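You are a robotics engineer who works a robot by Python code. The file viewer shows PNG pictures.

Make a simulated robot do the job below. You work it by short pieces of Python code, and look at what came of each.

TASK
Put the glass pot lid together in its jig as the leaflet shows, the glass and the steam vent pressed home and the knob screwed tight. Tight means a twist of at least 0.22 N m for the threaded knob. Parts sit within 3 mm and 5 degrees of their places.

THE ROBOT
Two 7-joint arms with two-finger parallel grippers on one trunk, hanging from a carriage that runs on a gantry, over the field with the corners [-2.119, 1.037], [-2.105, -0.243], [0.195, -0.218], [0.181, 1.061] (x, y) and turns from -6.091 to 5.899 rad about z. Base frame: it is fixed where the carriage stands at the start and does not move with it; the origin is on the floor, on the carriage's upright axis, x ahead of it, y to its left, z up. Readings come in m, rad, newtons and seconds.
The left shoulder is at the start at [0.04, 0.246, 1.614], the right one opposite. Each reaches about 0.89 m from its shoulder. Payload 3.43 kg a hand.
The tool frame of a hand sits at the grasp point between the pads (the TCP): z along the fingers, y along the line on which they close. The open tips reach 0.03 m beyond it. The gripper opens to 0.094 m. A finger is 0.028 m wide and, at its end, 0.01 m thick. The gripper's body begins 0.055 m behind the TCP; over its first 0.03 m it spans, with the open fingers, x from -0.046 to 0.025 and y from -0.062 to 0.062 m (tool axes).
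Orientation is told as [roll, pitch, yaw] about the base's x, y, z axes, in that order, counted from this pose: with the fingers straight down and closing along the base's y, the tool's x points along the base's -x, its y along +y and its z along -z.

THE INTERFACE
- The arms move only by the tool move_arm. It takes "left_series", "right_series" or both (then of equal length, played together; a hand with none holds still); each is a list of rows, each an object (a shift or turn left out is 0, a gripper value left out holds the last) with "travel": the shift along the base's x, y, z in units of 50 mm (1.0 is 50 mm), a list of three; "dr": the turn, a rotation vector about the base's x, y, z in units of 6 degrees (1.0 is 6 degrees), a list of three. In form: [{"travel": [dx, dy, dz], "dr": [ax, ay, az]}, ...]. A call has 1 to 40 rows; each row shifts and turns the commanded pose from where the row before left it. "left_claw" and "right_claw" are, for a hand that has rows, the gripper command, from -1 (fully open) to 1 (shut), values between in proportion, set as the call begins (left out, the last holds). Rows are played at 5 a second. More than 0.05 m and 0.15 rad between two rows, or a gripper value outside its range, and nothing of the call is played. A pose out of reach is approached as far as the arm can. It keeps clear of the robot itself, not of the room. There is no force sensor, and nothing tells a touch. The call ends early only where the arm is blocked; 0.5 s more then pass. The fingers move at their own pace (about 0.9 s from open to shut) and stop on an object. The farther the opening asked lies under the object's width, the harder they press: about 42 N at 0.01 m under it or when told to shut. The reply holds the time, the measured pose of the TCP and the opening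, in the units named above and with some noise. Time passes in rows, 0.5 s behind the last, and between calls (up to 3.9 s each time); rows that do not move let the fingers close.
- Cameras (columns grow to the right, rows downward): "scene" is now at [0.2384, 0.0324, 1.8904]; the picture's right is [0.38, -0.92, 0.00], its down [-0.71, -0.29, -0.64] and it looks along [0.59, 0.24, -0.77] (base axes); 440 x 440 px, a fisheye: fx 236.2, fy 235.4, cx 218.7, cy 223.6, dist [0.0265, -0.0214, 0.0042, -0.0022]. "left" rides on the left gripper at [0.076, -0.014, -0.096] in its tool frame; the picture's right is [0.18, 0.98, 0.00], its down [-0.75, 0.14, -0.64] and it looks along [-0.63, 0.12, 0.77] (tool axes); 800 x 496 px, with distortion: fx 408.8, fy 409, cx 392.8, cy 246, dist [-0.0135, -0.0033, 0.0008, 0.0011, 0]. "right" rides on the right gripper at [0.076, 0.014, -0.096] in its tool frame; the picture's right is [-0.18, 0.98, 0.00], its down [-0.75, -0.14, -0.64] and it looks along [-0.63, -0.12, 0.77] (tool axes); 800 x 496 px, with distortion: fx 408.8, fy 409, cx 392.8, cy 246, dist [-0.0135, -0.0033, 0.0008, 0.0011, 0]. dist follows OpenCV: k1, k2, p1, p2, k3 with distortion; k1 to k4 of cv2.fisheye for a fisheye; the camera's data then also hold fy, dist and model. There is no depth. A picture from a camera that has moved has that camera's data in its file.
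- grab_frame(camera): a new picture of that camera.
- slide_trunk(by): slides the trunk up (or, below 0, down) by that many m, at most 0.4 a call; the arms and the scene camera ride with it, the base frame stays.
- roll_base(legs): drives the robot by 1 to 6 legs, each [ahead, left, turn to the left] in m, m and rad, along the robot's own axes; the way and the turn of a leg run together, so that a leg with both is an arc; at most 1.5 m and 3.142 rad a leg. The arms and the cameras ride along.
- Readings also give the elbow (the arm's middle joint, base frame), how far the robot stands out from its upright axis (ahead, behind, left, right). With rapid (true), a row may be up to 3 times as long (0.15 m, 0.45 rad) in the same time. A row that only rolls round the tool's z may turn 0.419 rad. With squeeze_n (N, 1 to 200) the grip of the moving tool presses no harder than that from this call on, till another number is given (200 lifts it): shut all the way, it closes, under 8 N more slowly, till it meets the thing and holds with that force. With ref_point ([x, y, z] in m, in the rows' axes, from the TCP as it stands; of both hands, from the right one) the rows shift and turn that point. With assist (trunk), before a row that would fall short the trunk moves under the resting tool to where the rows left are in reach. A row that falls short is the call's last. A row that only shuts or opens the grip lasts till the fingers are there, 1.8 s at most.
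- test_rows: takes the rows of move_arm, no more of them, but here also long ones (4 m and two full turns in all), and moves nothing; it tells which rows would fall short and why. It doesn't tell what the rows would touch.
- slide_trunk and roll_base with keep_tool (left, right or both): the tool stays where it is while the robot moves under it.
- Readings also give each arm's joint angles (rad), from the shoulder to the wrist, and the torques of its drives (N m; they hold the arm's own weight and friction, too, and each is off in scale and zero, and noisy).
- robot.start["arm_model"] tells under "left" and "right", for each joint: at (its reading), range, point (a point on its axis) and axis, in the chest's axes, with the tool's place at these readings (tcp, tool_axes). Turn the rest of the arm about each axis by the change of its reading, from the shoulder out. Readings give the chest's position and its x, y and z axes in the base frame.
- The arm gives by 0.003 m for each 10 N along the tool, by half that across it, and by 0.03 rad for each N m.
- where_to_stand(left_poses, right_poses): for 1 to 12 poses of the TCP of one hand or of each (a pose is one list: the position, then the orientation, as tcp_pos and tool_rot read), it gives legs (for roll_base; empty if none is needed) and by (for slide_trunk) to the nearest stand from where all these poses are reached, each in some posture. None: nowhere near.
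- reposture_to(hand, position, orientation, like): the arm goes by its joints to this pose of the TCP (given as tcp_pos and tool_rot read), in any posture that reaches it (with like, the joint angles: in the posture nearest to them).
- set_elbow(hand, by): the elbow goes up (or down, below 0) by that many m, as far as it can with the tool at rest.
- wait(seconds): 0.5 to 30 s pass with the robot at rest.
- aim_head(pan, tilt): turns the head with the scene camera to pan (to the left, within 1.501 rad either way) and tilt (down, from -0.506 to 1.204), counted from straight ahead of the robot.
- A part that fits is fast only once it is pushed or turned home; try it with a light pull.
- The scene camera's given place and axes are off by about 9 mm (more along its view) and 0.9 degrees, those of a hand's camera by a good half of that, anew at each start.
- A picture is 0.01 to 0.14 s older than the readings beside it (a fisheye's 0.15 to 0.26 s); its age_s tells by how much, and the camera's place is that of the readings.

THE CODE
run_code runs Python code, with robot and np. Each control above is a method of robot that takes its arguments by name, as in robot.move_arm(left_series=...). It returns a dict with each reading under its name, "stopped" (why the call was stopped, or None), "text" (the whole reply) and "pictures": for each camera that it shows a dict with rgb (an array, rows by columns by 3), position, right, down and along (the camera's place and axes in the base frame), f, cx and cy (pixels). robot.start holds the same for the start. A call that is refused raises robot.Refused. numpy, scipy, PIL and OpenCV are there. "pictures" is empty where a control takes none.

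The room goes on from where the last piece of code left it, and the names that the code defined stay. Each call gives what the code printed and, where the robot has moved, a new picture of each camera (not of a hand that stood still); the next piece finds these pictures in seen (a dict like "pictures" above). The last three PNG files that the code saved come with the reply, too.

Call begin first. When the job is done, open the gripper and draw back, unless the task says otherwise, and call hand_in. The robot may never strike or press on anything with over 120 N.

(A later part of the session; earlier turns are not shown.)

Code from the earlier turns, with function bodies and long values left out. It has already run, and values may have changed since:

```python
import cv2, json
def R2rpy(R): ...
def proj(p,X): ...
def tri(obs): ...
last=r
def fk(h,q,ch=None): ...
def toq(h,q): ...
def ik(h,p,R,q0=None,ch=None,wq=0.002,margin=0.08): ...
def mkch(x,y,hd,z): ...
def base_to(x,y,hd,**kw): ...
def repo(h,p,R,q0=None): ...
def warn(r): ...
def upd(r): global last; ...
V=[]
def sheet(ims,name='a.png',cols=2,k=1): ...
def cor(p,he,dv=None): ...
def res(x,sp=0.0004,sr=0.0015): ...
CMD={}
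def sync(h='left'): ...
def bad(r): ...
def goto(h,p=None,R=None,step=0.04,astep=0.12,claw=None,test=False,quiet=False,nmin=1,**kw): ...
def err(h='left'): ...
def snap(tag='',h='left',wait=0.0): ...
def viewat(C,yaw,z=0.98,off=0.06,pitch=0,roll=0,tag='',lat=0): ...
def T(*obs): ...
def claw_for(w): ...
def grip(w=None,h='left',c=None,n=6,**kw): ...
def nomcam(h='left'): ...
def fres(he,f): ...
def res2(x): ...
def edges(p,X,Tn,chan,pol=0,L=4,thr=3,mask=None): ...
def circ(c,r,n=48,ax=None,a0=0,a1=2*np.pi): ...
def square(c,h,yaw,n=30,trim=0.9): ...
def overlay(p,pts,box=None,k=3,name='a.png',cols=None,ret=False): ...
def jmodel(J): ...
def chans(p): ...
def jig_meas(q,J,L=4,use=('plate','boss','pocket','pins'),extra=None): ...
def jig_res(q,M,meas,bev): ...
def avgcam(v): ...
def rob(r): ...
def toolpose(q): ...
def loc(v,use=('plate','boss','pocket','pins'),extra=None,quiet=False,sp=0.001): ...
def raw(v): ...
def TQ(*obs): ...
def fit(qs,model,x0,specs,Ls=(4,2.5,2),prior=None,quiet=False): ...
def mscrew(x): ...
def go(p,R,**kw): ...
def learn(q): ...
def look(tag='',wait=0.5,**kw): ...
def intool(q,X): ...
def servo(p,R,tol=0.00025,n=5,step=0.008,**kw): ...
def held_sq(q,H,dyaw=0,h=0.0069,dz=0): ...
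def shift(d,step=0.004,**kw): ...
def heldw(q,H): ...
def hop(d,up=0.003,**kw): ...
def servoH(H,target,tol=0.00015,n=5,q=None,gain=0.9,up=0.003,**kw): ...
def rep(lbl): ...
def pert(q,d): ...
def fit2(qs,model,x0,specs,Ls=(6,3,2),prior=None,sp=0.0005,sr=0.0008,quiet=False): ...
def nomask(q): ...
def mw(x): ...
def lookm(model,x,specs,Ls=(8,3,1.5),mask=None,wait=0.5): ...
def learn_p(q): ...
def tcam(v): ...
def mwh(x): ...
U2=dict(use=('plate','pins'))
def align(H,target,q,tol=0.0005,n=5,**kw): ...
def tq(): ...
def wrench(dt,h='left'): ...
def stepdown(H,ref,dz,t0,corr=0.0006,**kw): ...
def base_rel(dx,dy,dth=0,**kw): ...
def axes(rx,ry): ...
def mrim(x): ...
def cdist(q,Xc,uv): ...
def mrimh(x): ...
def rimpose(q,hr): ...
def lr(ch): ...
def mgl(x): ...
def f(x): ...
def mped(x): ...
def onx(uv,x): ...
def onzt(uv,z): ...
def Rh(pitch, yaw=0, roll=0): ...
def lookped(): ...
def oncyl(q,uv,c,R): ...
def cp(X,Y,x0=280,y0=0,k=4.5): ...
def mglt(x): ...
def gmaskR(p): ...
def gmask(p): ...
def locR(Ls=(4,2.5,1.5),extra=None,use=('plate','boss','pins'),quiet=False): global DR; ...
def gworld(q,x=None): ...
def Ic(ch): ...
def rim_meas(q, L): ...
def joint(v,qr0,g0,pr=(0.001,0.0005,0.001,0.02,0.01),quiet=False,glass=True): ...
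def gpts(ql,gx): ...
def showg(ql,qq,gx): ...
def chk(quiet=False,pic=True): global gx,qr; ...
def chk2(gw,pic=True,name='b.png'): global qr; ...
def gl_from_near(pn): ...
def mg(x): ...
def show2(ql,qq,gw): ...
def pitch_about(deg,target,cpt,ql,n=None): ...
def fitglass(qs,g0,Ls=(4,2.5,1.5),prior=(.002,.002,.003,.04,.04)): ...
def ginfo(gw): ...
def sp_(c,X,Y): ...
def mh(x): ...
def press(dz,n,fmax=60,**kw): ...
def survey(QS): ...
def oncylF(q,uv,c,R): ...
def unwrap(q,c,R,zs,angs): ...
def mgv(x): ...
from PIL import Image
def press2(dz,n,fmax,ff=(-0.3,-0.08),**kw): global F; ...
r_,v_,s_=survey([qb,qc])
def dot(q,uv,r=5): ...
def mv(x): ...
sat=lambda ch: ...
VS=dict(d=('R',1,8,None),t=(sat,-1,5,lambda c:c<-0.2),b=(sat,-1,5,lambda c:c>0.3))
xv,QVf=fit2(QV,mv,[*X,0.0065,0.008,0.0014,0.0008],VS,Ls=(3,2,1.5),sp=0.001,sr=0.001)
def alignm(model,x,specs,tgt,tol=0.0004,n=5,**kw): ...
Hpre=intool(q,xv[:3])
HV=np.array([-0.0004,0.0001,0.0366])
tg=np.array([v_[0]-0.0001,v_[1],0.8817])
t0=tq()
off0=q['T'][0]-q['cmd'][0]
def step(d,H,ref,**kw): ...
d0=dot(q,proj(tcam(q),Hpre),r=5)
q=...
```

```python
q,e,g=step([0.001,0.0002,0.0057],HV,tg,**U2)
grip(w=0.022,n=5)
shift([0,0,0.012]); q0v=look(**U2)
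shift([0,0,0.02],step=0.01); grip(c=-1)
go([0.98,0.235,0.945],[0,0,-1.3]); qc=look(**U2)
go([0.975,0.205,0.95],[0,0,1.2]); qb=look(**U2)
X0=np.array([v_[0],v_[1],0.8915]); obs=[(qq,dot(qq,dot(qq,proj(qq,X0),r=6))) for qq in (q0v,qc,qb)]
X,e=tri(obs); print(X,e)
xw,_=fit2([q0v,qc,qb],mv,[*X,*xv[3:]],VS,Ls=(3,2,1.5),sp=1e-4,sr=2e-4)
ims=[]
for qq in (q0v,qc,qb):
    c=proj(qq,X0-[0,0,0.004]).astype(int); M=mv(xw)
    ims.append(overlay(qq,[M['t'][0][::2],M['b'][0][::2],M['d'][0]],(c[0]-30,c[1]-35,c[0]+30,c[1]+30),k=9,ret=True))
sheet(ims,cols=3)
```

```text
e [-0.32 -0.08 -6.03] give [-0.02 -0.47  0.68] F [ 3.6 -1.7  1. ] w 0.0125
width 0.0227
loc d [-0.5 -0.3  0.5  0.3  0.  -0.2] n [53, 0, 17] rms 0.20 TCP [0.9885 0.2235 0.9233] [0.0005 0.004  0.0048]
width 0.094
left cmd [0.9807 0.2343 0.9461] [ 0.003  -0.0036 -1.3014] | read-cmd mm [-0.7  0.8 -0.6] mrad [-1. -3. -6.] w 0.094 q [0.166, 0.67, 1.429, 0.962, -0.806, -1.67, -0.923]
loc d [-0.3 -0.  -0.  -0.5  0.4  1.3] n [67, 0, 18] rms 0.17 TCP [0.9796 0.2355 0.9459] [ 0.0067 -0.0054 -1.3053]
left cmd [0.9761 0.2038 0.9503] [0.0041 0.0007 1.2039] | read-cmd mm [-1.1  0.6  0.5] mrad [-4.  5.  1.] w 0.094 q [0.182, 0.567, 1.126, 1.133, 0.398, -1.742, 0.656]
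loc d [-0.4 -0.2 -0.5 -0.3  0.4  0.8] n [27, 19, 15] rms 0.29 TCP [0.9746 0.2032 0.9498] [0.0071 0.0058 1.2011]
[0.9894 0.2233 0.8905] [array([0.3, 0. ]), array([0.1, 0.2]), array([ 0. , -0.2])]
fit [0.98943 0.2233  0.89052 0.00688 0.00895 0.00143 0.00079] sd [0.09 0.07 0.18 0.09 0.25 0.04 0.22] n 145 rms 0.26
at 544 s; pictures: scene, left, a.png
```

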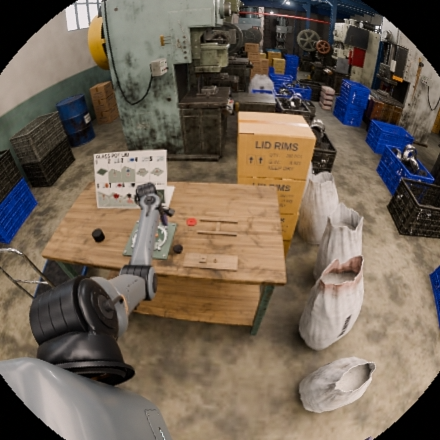

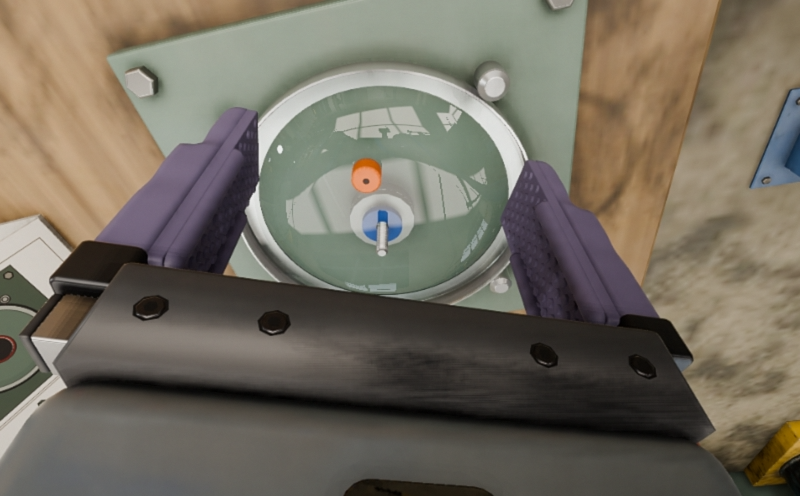

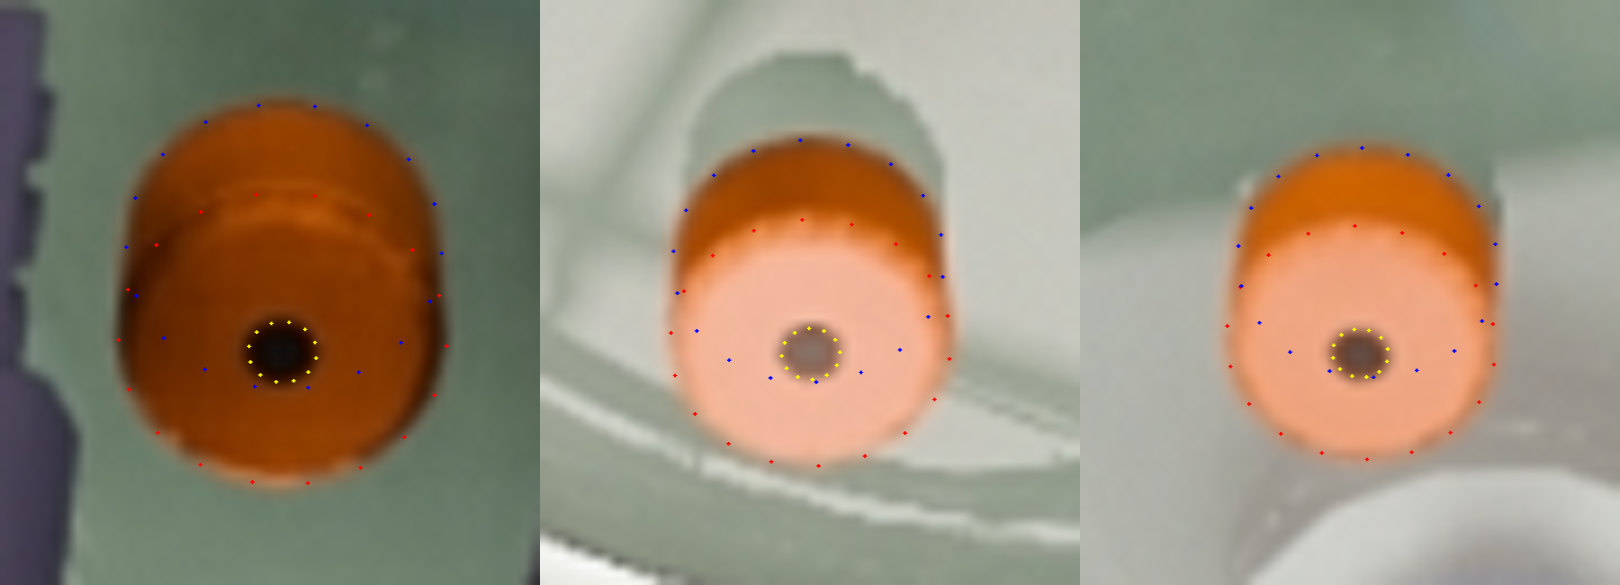

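```python
go([0.985,0.2233,0.945],[0,0,0]); grip(c=1,n=5); q=look(**U2)
go([xw[0],xw[1],0.928],[0,0,0],step=0.01); q=look(quiet=True,**U2)
q=align(np.zeros(3),[xw[0],xw[1],0.9225],q,**U2)
t0=tq(); off0=q['T'][0]-q['cmd'][0]; c0=CMD['left'][0].copy()
q=press2(0.002,12,33,ff=(-0.38,-0.12),**U2)
```

```text
left cmd [0.9864 0.2239 0.9455] [ 0.0036 -0.0046  0.0028] | read-cmd mm [-0.8 -0.6  0.7] mrad [-2.  2. -5.] w 0.094 q [0.183, 0.599, 1.286, 1.07, -0.169, -1.689, -0.129]
width 0.0
loc d [-0.2  0.  -0.2  0.3  0.4 -0.3] n [61, 0, 33] rms 0.20 TCP [0.9852 0.2235 0.9457] [ 0.0021 -0.003  -0.0003]
left cmd [0.9906 0.2237 0.9277] [ 0.0016 -0.0016  0.0031] | read-cmd mm [0.5 0.6 0.7] mrad [ 0. -1. -5.] w 0.0 q [0.182, 0.613, 1.276, 1.0, -0.162, -1.634, -0.127]
 err mm [-0.95  0.3   5.56] deg [ 0.15 -0.15 -0.  ] true-cmd [-2.16 -0.15  0.32]
 err mm [ 0.05 -0.56 -0.36] deg [ 0.07 -0.18  0.  ] true-cmd [-2.11 -0.86 -0.05]
 err mm [-0.    0.32 -0.52] deg [ 0.15 -0.17  0.01] true-cmd [-2.14 -0.54 -0.38]
tip [0.9894 0.2237 0.8912] give mm [-0.1  0.1  1.2] F [ 0.1 -0.1  0.5] rpy [ 0.1 -0.2 -0. ]
tip [0.9895 0.2237 0.8912] give mm [0.  0.1 3.2] F [-2.9 -1.   4.7] rpy [ 0.1 -0.1  0. ]
tip [0.9904 0.2239 0.8911] give mm [1.9 0.5 5.1] F [-1.8  0.2  9.5] rpy [ 0.2 -0.1  0. ]
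tip [0.9905 0.2239 0.891 ] give mm [2.6 0.7 7.1] F [-4.1 -0.6 13.6] rpy [ 0.2 -0.2  0. ]
tip [0.9905 0.2239 0.8909] give mm [3.8 0.8 8.9] F [-1.  -0.2 14. ] rpy [ 0.3 -0.3  0. ]
tip [0.9904 0.2239 0.8909] give mm [ 4.4  1.1 10.9] F [-1.8 -0.8 17.8] rpy [ 0.3 -0.4  0. ]
tip [0.9903 0.224  0.8909] give mm [ 5.   1.5 12.9] F [-1.2 -1.4 20.3] rpy [ 0.2 -0.6  0. ]
tip [0.9903 0.2241 0.8908] give mm [ 5.8  1.8 14.8] F [-5.  -0.5 25.1] rpy [ 0.3 -0.5  0. ]
tip [0.9903 0.2241 0.8908] give mm [ 7.   2.1 16.8] F [-1.  -2.1 26.6] rpy [ 0.2 -0.7  0. ]
tip [0.9903 0.224  0.8907] give mm [ 7.7  2.2 18.7] F [ 0.2 -0.8 27.4] rpy [ 0.3 -0.9  0.1]
tip [0.9903 0.224  0.8907] give mm [ 8.5  2.4 20.7] F [-0.6 -1.7 30.7] rpy [ 0.3 -0.8  0.2]
tip [0.9903 0.224  0.8906] give mm [ 9.3  2.6 22.7] F [ 0.2 -1.4 34. ] rpy [ 0.4 -0.9  0.2]
at 563 s; pictures: scene, right, left
```

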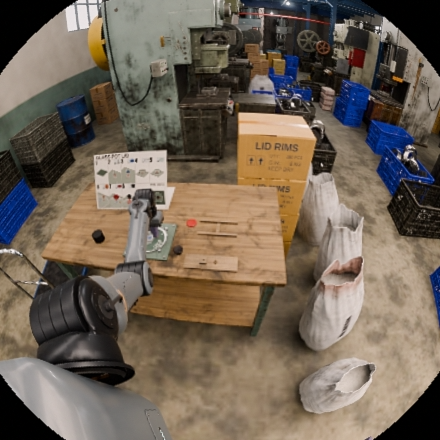

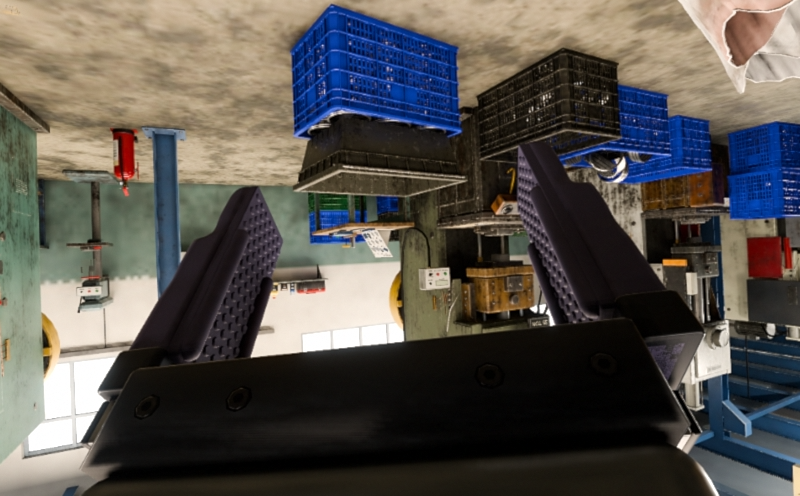

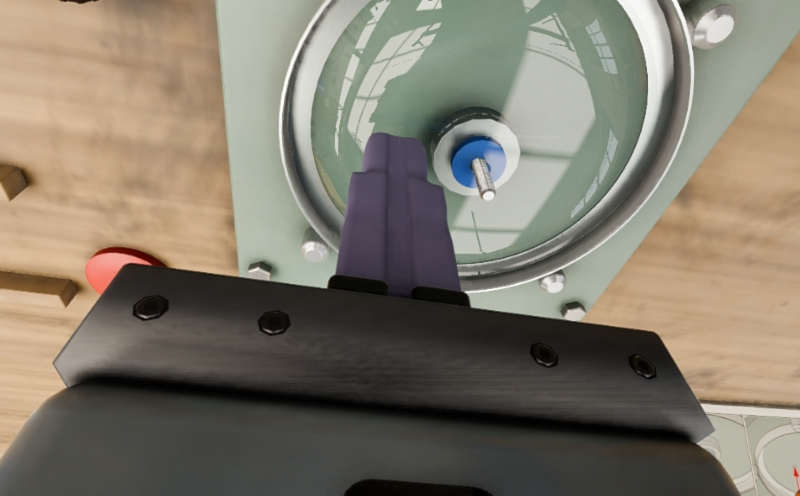

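```python
c1=CMD['left'][0].copy()
goto('left',c0+[0.0003,0,-0.003],CMD['left'][1],step=0.003,quiet=True); shift([0,0,0.008])
grip(w=0.024); q=look(**U2)
xw2,_=fit2([q],mv,xw,VS,Ls=(5,3,1.5),sp=1e-4,sr=2e-4,prior=[.003,.003,.0001,1e-5,1e-5,1e-5,1e-5])
go([xw2[0],xw2[1],0.917],[0,0,0],step=0.005); q=look(quiet=True,**U2)
q=align(np.zeros(3),[xw2[0],xw2[1],0.9138],q,tol=0.0003,**U2)
qg0=q
```

```text
width 0.024
loc d [-1.5  0.1 -0.2  0.4 -0.4  1.2] n [54, 0, 22] rms 0.26 TCP [0.9896 0.2232 0.928 ] [0.0034 0.0013 0.0009]
fit [0.98993 0.22328 0.89052 0.00688 0.00895 0.00143 0.00079] sd [0.14 0.12 0.1  0.01 0.01 0.01 0.01] n 55 rms 0.19
left cmd [0.9922 0.2242 0.9164] [-0.0019 -0.0029  0.0022] | read-cmd mm [-1.6 -1.6 -0.7] mrad [-3.  3. -1.] w 0.024 q [0.188, 0.625, 1.272, 0.946, -0.155, -1.597, -0.131]
 err mm [ 0.84 -0.61  2.63] deg [-0.28  0.    0.05] true-cmd [-1.47 -1.55  0.07]
 err mm [-0.36  0.29 -0.42] deg [-0.26  0.01  0.03] true-cmd [-1.83 -1.26 -0.35]
 err mm [-0.36  0.26 -0.39] deg [-0.26  0.01  0.04] true-cmd [-2.19 -1.14 -0.74]
 err mm [0.77 0.48 0.75] deg [-0.31  0.02  0.05] true-cmd [-1.42 -0.8   0.01]
 err mm [-0.26  0.33 -0.34] deg [-0.29  0.04  0.05] true-cmd [-1.69 -0.46 -0.33]
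at 574 s; pictures: scene, right, left
```

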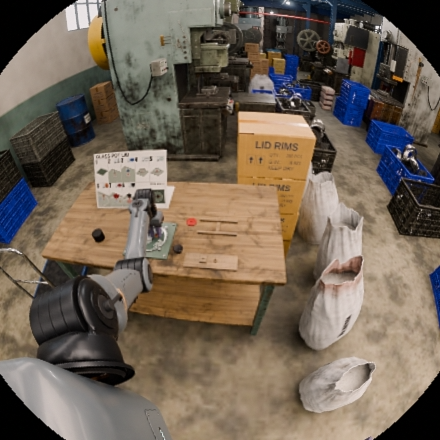

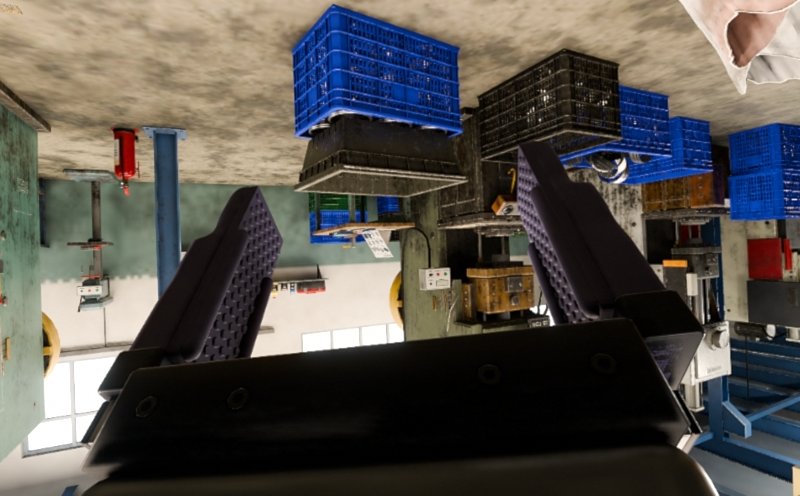

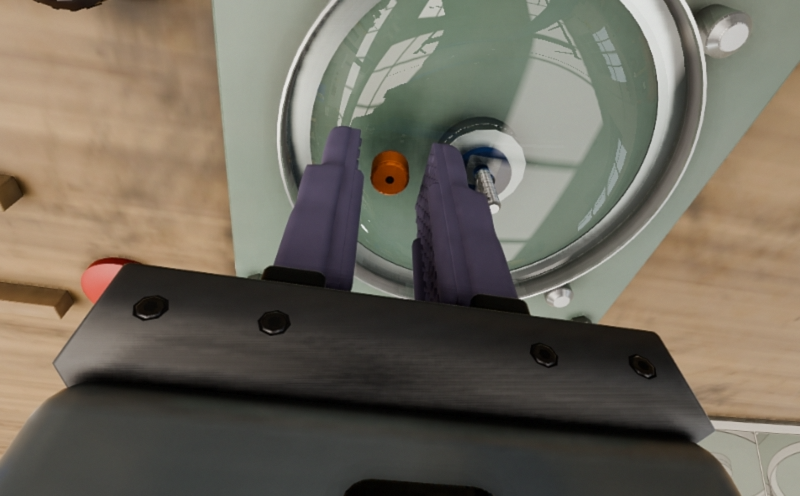

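```python
RS=dict(inn=('GM',-1,1.5,lambda c:c>-0.3),top=('GM',1,1.5,lambda c:c<-0.3))
def rimfit(q,x0):
    r,_=fit2([q],mrim,x0,RS,Ls=(4,2,1.5),sp=1e-5,sr=2e-5,prior=[.003,.003,.003,.03,.03,1e-5,1e-5,1e-5,1e-5],quiet=True); return r
grip(w=0.017,n=4); grip(c=1,n=7,squeeze_n=15); grip(c=1,n=3,squeeze_n=200)
qg1=loc(snap('p',wait=0.5),**U2); t0=tq(); off0=qg1['T'][0]-qg1['cmd'][0]; c0=CMD['left'][0].copy()
ra=rimfit(qg1,r_); print('rim',ra[:5].round(5))
PT=[qg1]
for i in range(4):
    q,e,g=step([0,0,0.001],np.zeros(3),qg1['T'][0],**U2); PT.append(q)
    print('    rim d',((rimfit(q,ra)-ra)[:5]*1000).round(2))
    if e[2]>0.0012: break
a=qg1['rgb'].astype(int); b=q['rgb'].astype(int)
Image.fromarray(np.clip(128+(b-a)*2,0,255).astype(np.uint8)[:340,180:760]).resize((1450,850),Image.BICUBIC).save('a.png')
```

```text
width 0.017
width 0.0132
width 0.0127
loc d [-1.   0.1 -0.1  0.4  0.   0.7] n [48, 0, 11] rms 0.23 TCP [0.9897 0.2236 0.9134] [-0.0052  0.0008  0.0009]
rim [ 0.989   0.2605  0.8627  0.0015 -0.0056]
 e [ 0.46 -1.12  1.54] give [ 0.46 -1.12  0.54] F [ 0.5  0.  -1.8] w 0.0127
    rim d [ 0.26 -0.65 -0.12  2.22 -1.4 ]
at 580 s; pictures: scene, left, a.png
```

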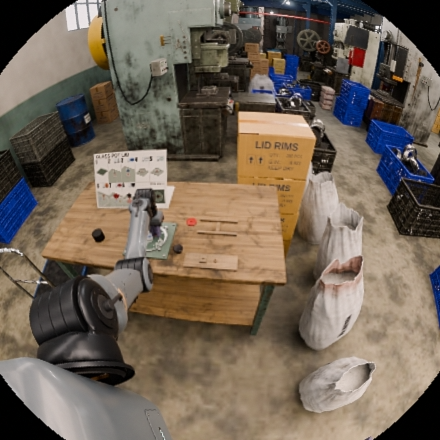

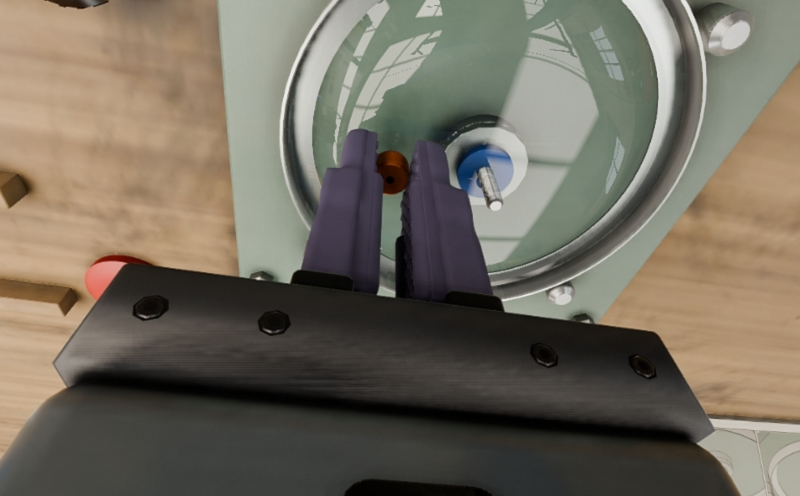

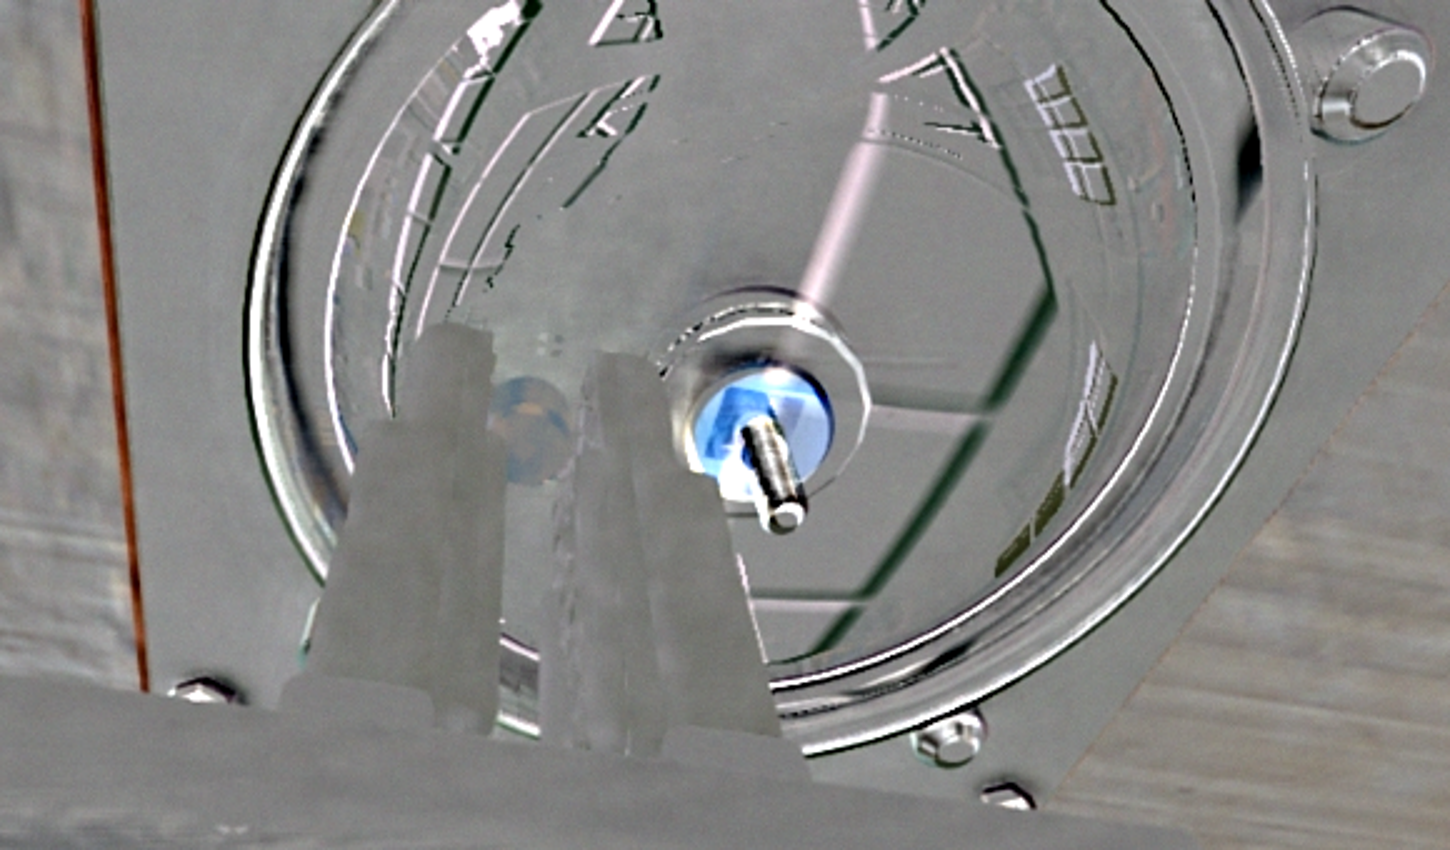

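```python
for qq in PT: print(qq['T'][0],np.degrees(R2rpy(qq['T'][1])).round(2))
sheet([overlay(qq,[],(260,40,400,240),k=4,ret=True) for qq in PT]+[overlay(qq,[],(580,40,720,240),k=4,ret=True) for qq in PT],cols=4,name='a.png')
sheet([overlay(qq,[],(430,110,550,230),k=7,ret=True) for qq in PT],cols=2,name='b.png')
```

```text
[0.9897 0.2236 0.9134] [-0.3   0.04  0.05]
[0.9901 0.2225 0.915 ] [-0.36  0.02  0.03]
at 580 s; pictures: b.png
```

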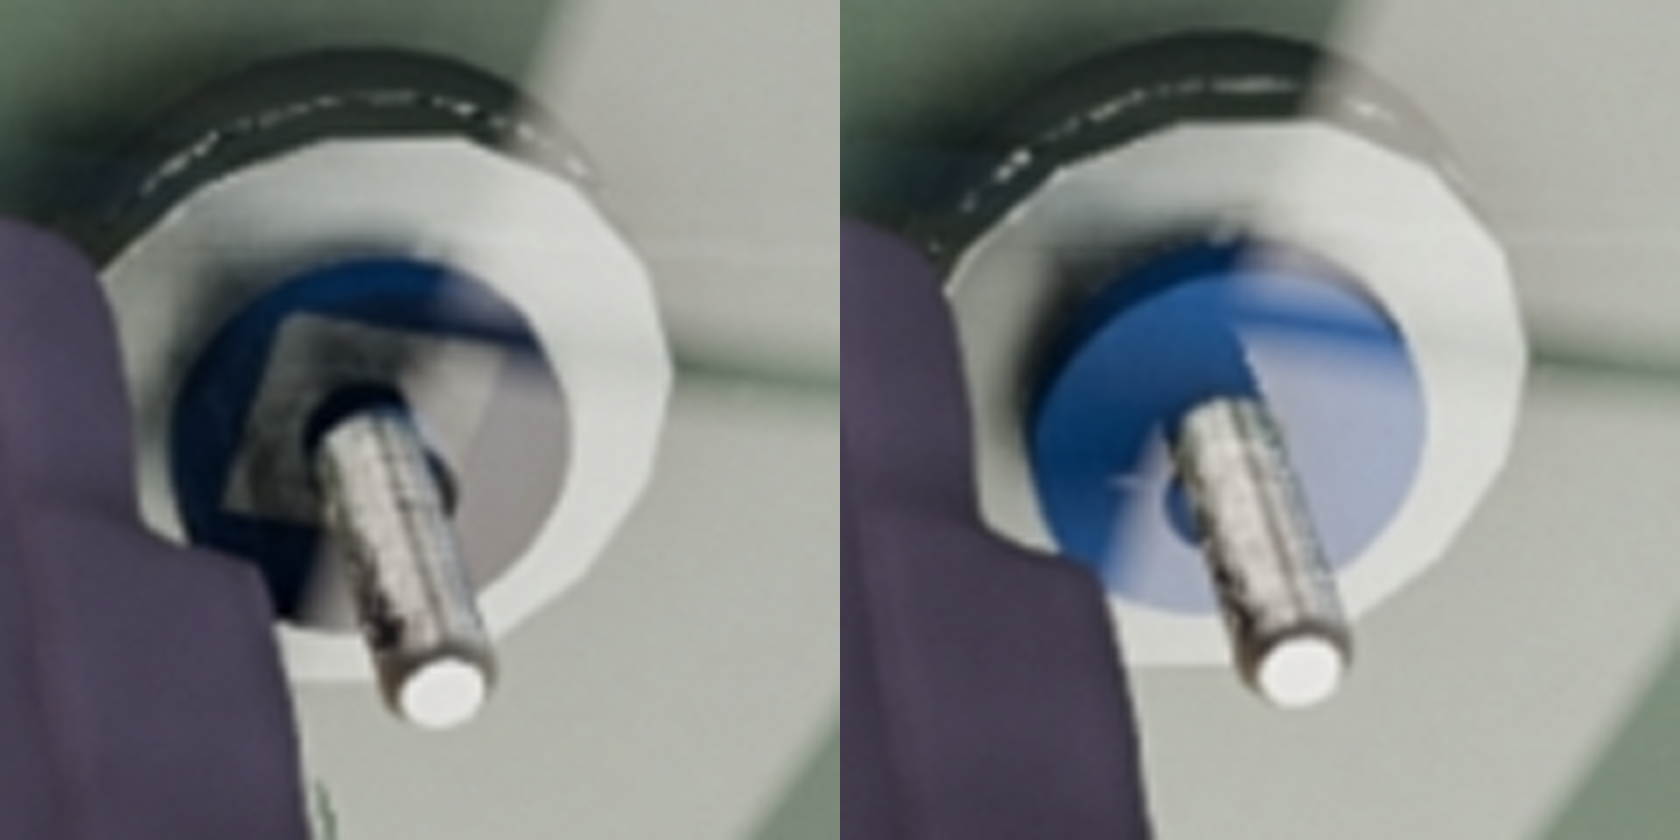

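```python
ims=[]
idx=[i for i in range(167,len(V)) if V[i]['tcp'][0][1]>0.19]
print(len(idx))
for i in idx:
    qq=raw(V[i]); c=proj(qq,[0.9895,0.26,0.8765]).astype(int); c=np.clip(c,50,440+np.array([300,0]))
    im=overlay(qq,[],(c[0]-45,c[1]-45,c[0]+45,c[1]+45),k=2,ret=True)
    cv2.putText(im,'%d %.4f'%(i,V[i]['tcp'][0][2]),(2,14),cv2.FONT_HERSHEY_SIMPLEX,0.5,(255,255,0),1); ims.append(im)
sheet(ims,cols=10)
```

```text
73
at 580 s; pictures: a.png
```

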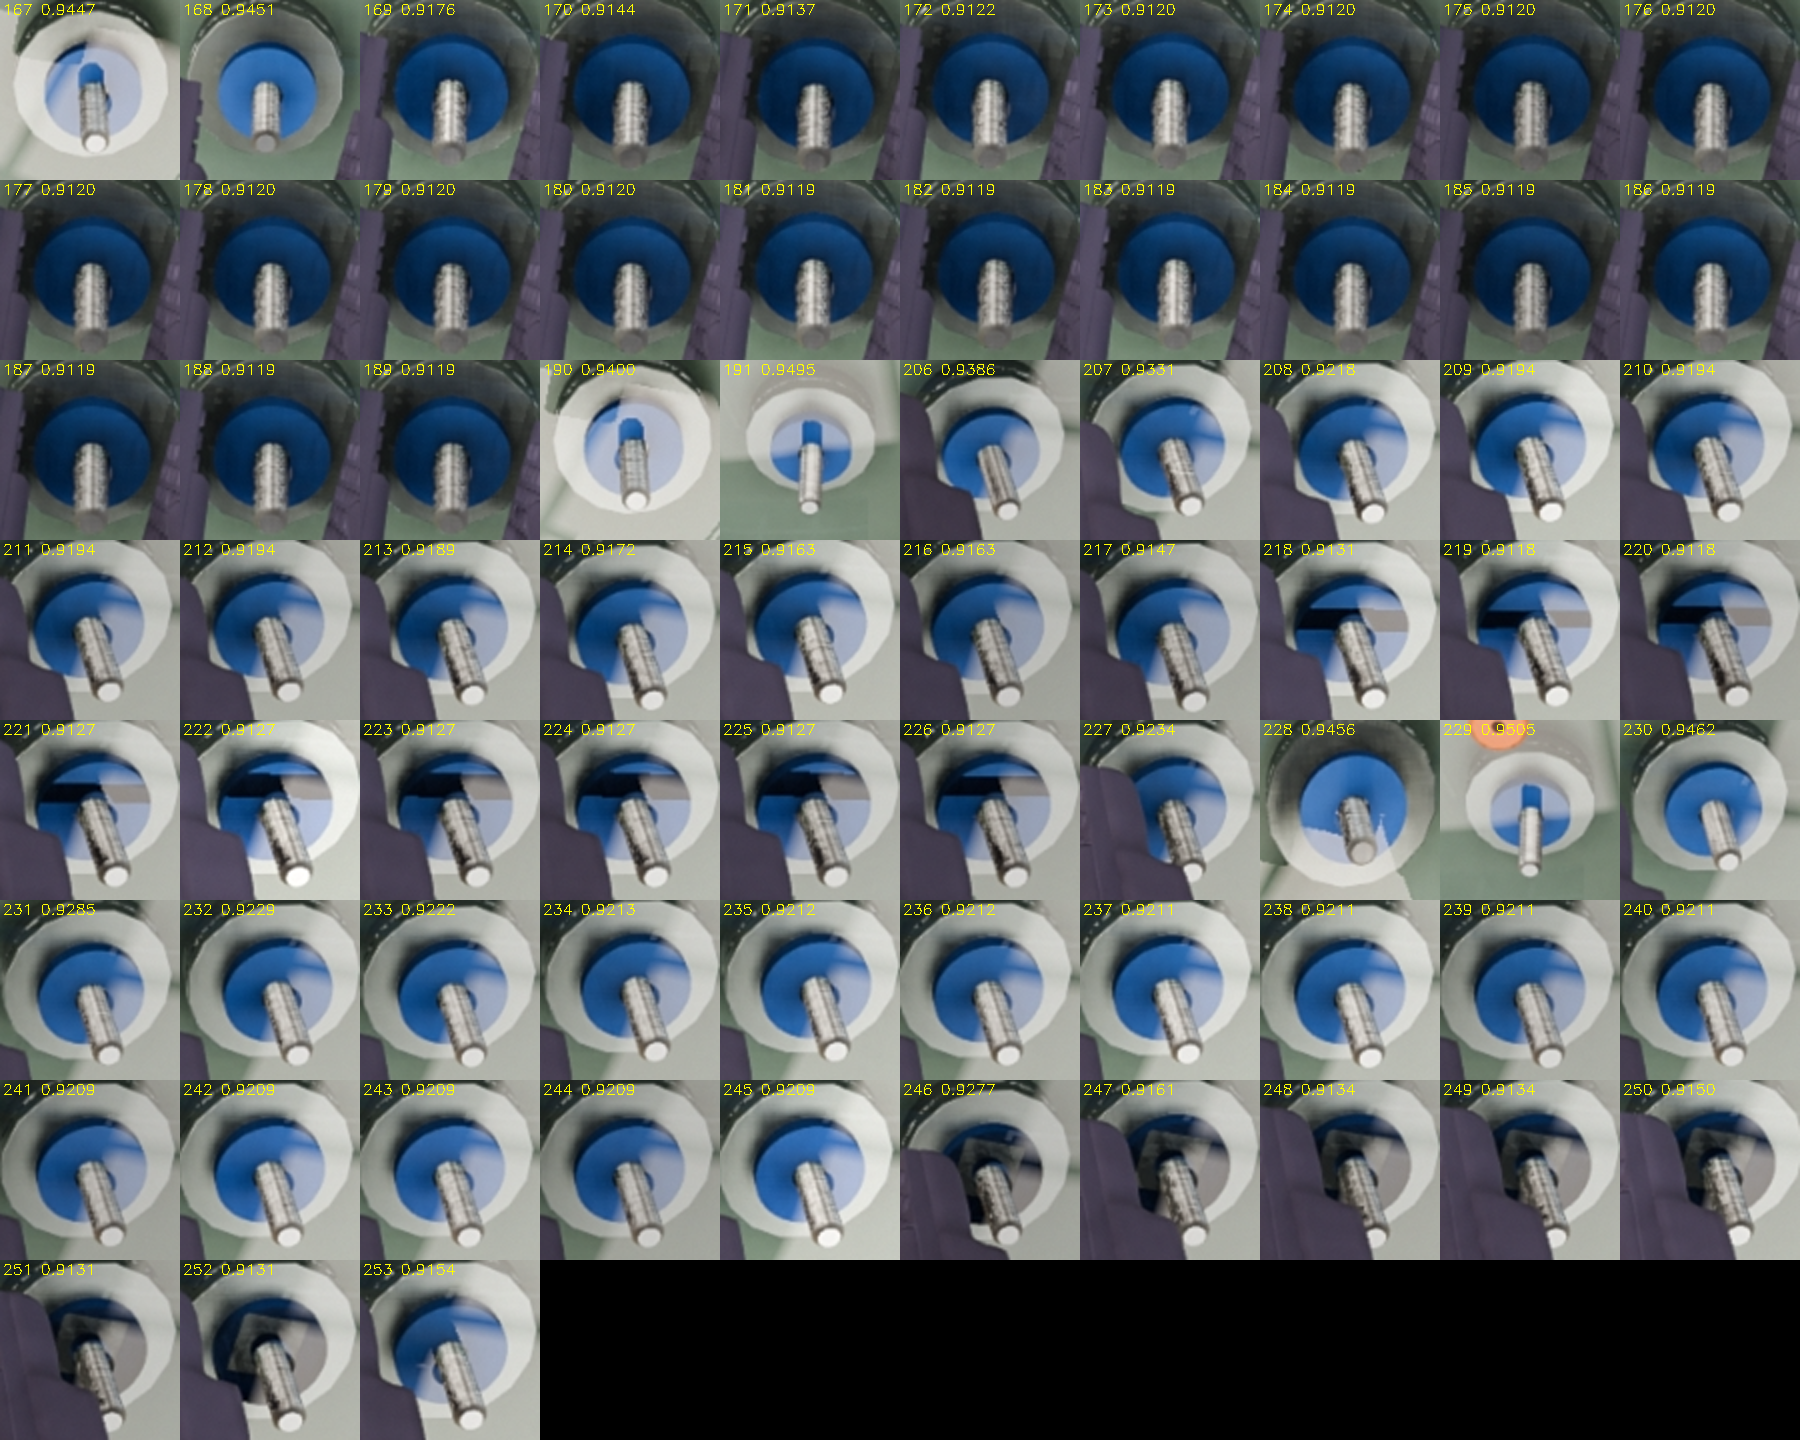

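```python
for i in range(3):
    q,e,g=step([0,0.0003,0.001],np.zeros(3),qg1['T'][0],**U2); PT.append(q)
    print('    rim d',((rimfit(q,ra)-ra)[:5]*1000).round(2),np.degrees(R2rpy(q['T'][1])).round(2))
    if e[2]>0.003: break
S=[PT[0],PT[1],PT[-1]]
sheet([overlay(qq,[],(250,0,730,320),k=2,ret=True) for qq in S],cols=2,name='a.png')
sheet([overlay(qq,[],(430,110,550,230),k=5,ret=True) for qq in S]+[overlay(qq,[],(265,60,385,180),k=5,ret=True) for qq in S],cols=3,name='b.png')
```

```text
e [ 0.92 -0.64  2.74] give [ 0.92 -0.94  0.74] F [ 0.8 -0.  -2.2] w 0.0127
    rim d [ 0.09 -0.59  0.04 -1.01 -0.75] [-0.45  0.01  0.03]
 e [0.5  0.25 3.94] give [ 0.5  -0.35  0.94] F [-1.1 -0.7 -1.8] w 0.0127
    rim d [ 0.14 -0.52  0.   -1.34 -1.92] [-0.48  0.05  0.04]
at 582 s; pictures: scene, a.png, b.png
```

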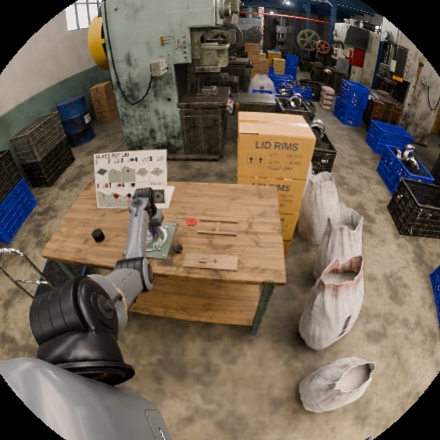

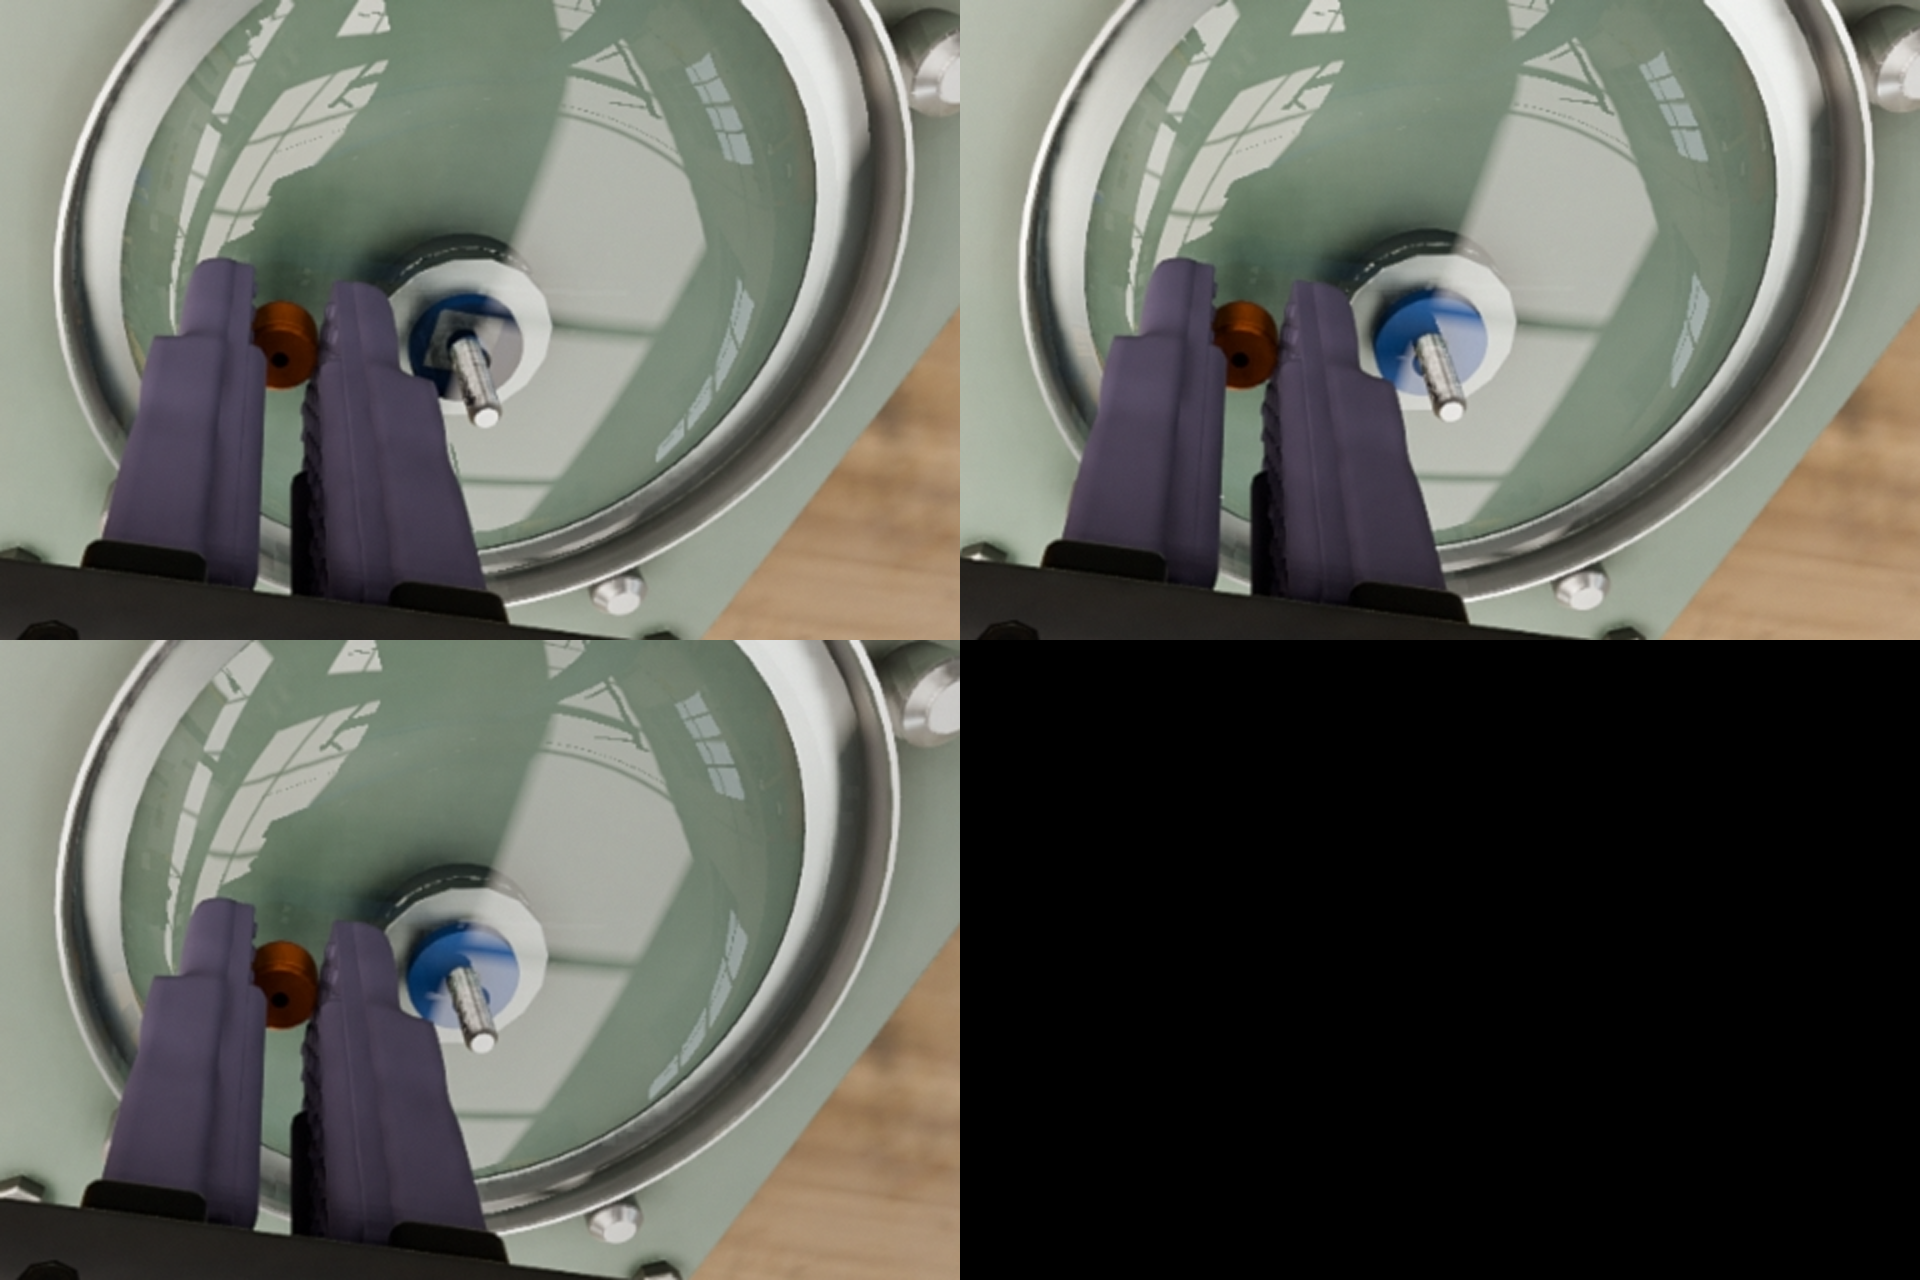

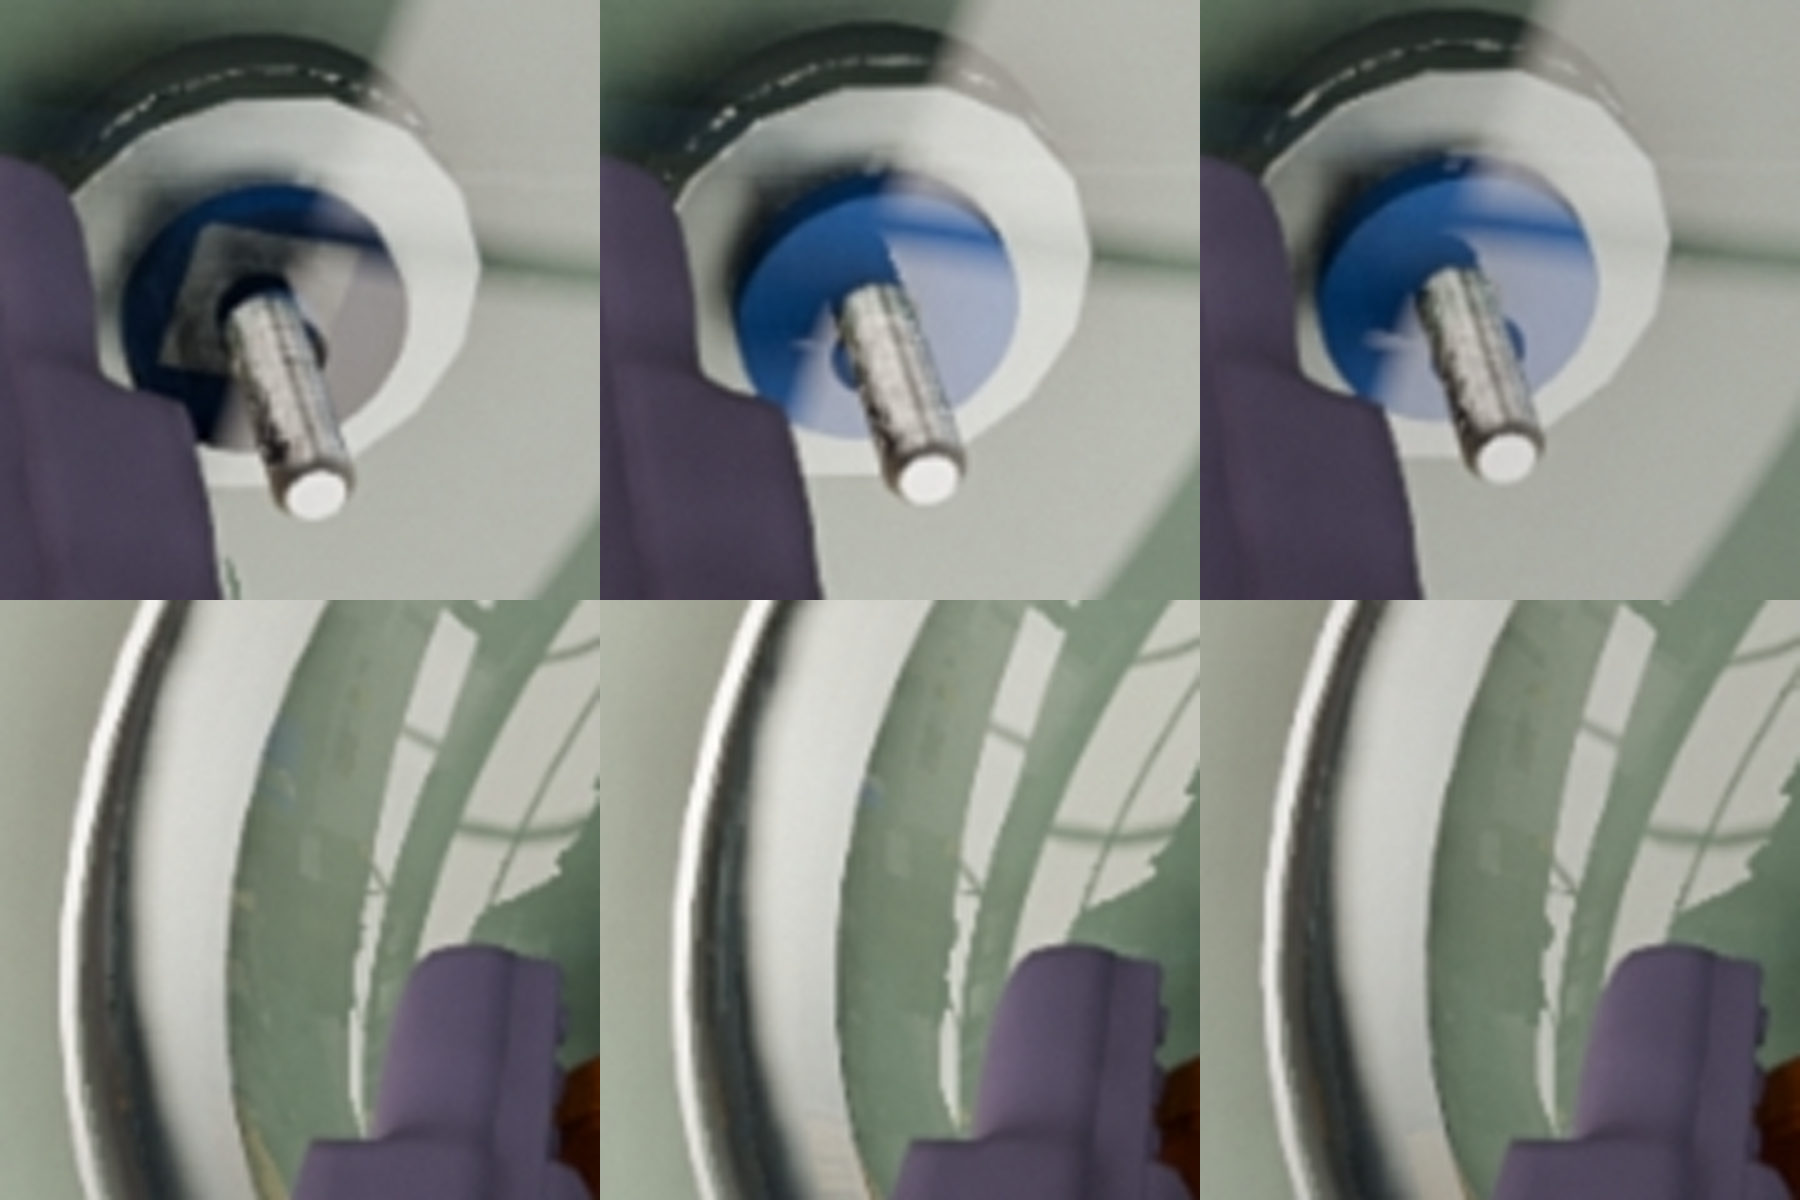

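```python
import glob
fs=sorted(glob.glob('pics/*')); print(len(fs),fs[:40])
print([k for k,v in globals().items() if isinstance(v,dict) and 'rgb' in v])
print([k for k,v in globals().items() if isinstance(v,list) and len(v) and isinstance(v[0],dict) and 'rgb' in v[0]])
```

```text
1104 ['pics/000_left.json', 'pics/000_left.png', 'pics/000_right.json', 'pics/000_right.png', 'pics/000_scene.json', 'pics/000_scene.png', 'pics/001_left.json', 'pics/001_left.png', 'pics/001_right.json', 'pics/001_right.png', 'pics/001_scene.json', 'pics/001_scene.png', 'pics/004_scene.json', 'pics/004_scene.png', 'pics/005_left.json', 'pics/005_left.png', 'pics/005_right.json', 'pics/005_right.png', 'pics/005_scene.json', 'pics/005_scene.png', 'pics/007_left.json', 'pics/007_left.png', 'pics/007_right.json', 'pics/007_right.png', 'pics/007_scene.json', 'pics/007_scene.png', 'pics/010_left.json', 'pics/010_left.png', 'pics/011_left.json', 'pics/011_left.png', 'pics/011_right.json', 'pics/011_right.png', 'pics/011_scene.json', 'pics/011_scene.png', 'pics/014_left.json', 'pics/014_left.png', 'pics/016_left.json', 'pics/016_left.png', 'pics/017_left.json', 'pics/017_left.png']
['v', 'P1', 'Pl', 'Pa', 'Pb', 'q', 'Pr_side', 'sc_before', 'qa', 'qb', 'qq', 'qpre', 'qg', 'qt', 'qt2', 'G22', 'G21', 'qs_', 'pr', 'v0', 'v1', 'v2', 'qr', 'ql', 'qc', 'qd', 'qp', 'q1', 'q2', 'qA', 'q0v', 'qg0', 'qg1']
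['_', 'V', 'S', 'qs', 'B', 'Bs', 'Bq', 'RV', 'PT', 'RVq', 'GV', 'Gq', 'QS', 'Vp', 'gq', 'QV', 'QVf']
at 582 s; pictures: none, as the robot has not moved
```

```python
L=[f for f in fs if f.endswith('png') and ('left' in f or 'right' in f)][:24]
ims=[]
for f in L:
    im=np.array(Image.open(f).convert('RGB')); im=cv2.resize(im,(400,248),interpolation=cv2.INTER_AREA); cv2.putText(im,f[5:-4],(2,16),cv2.FONT_HERSHEY_SIMPLEX,0.6,(255,255,0),2); ims.append(im)
sheet(ims,cols=4)
```

```text
at 582 s; pictures: a.png
```

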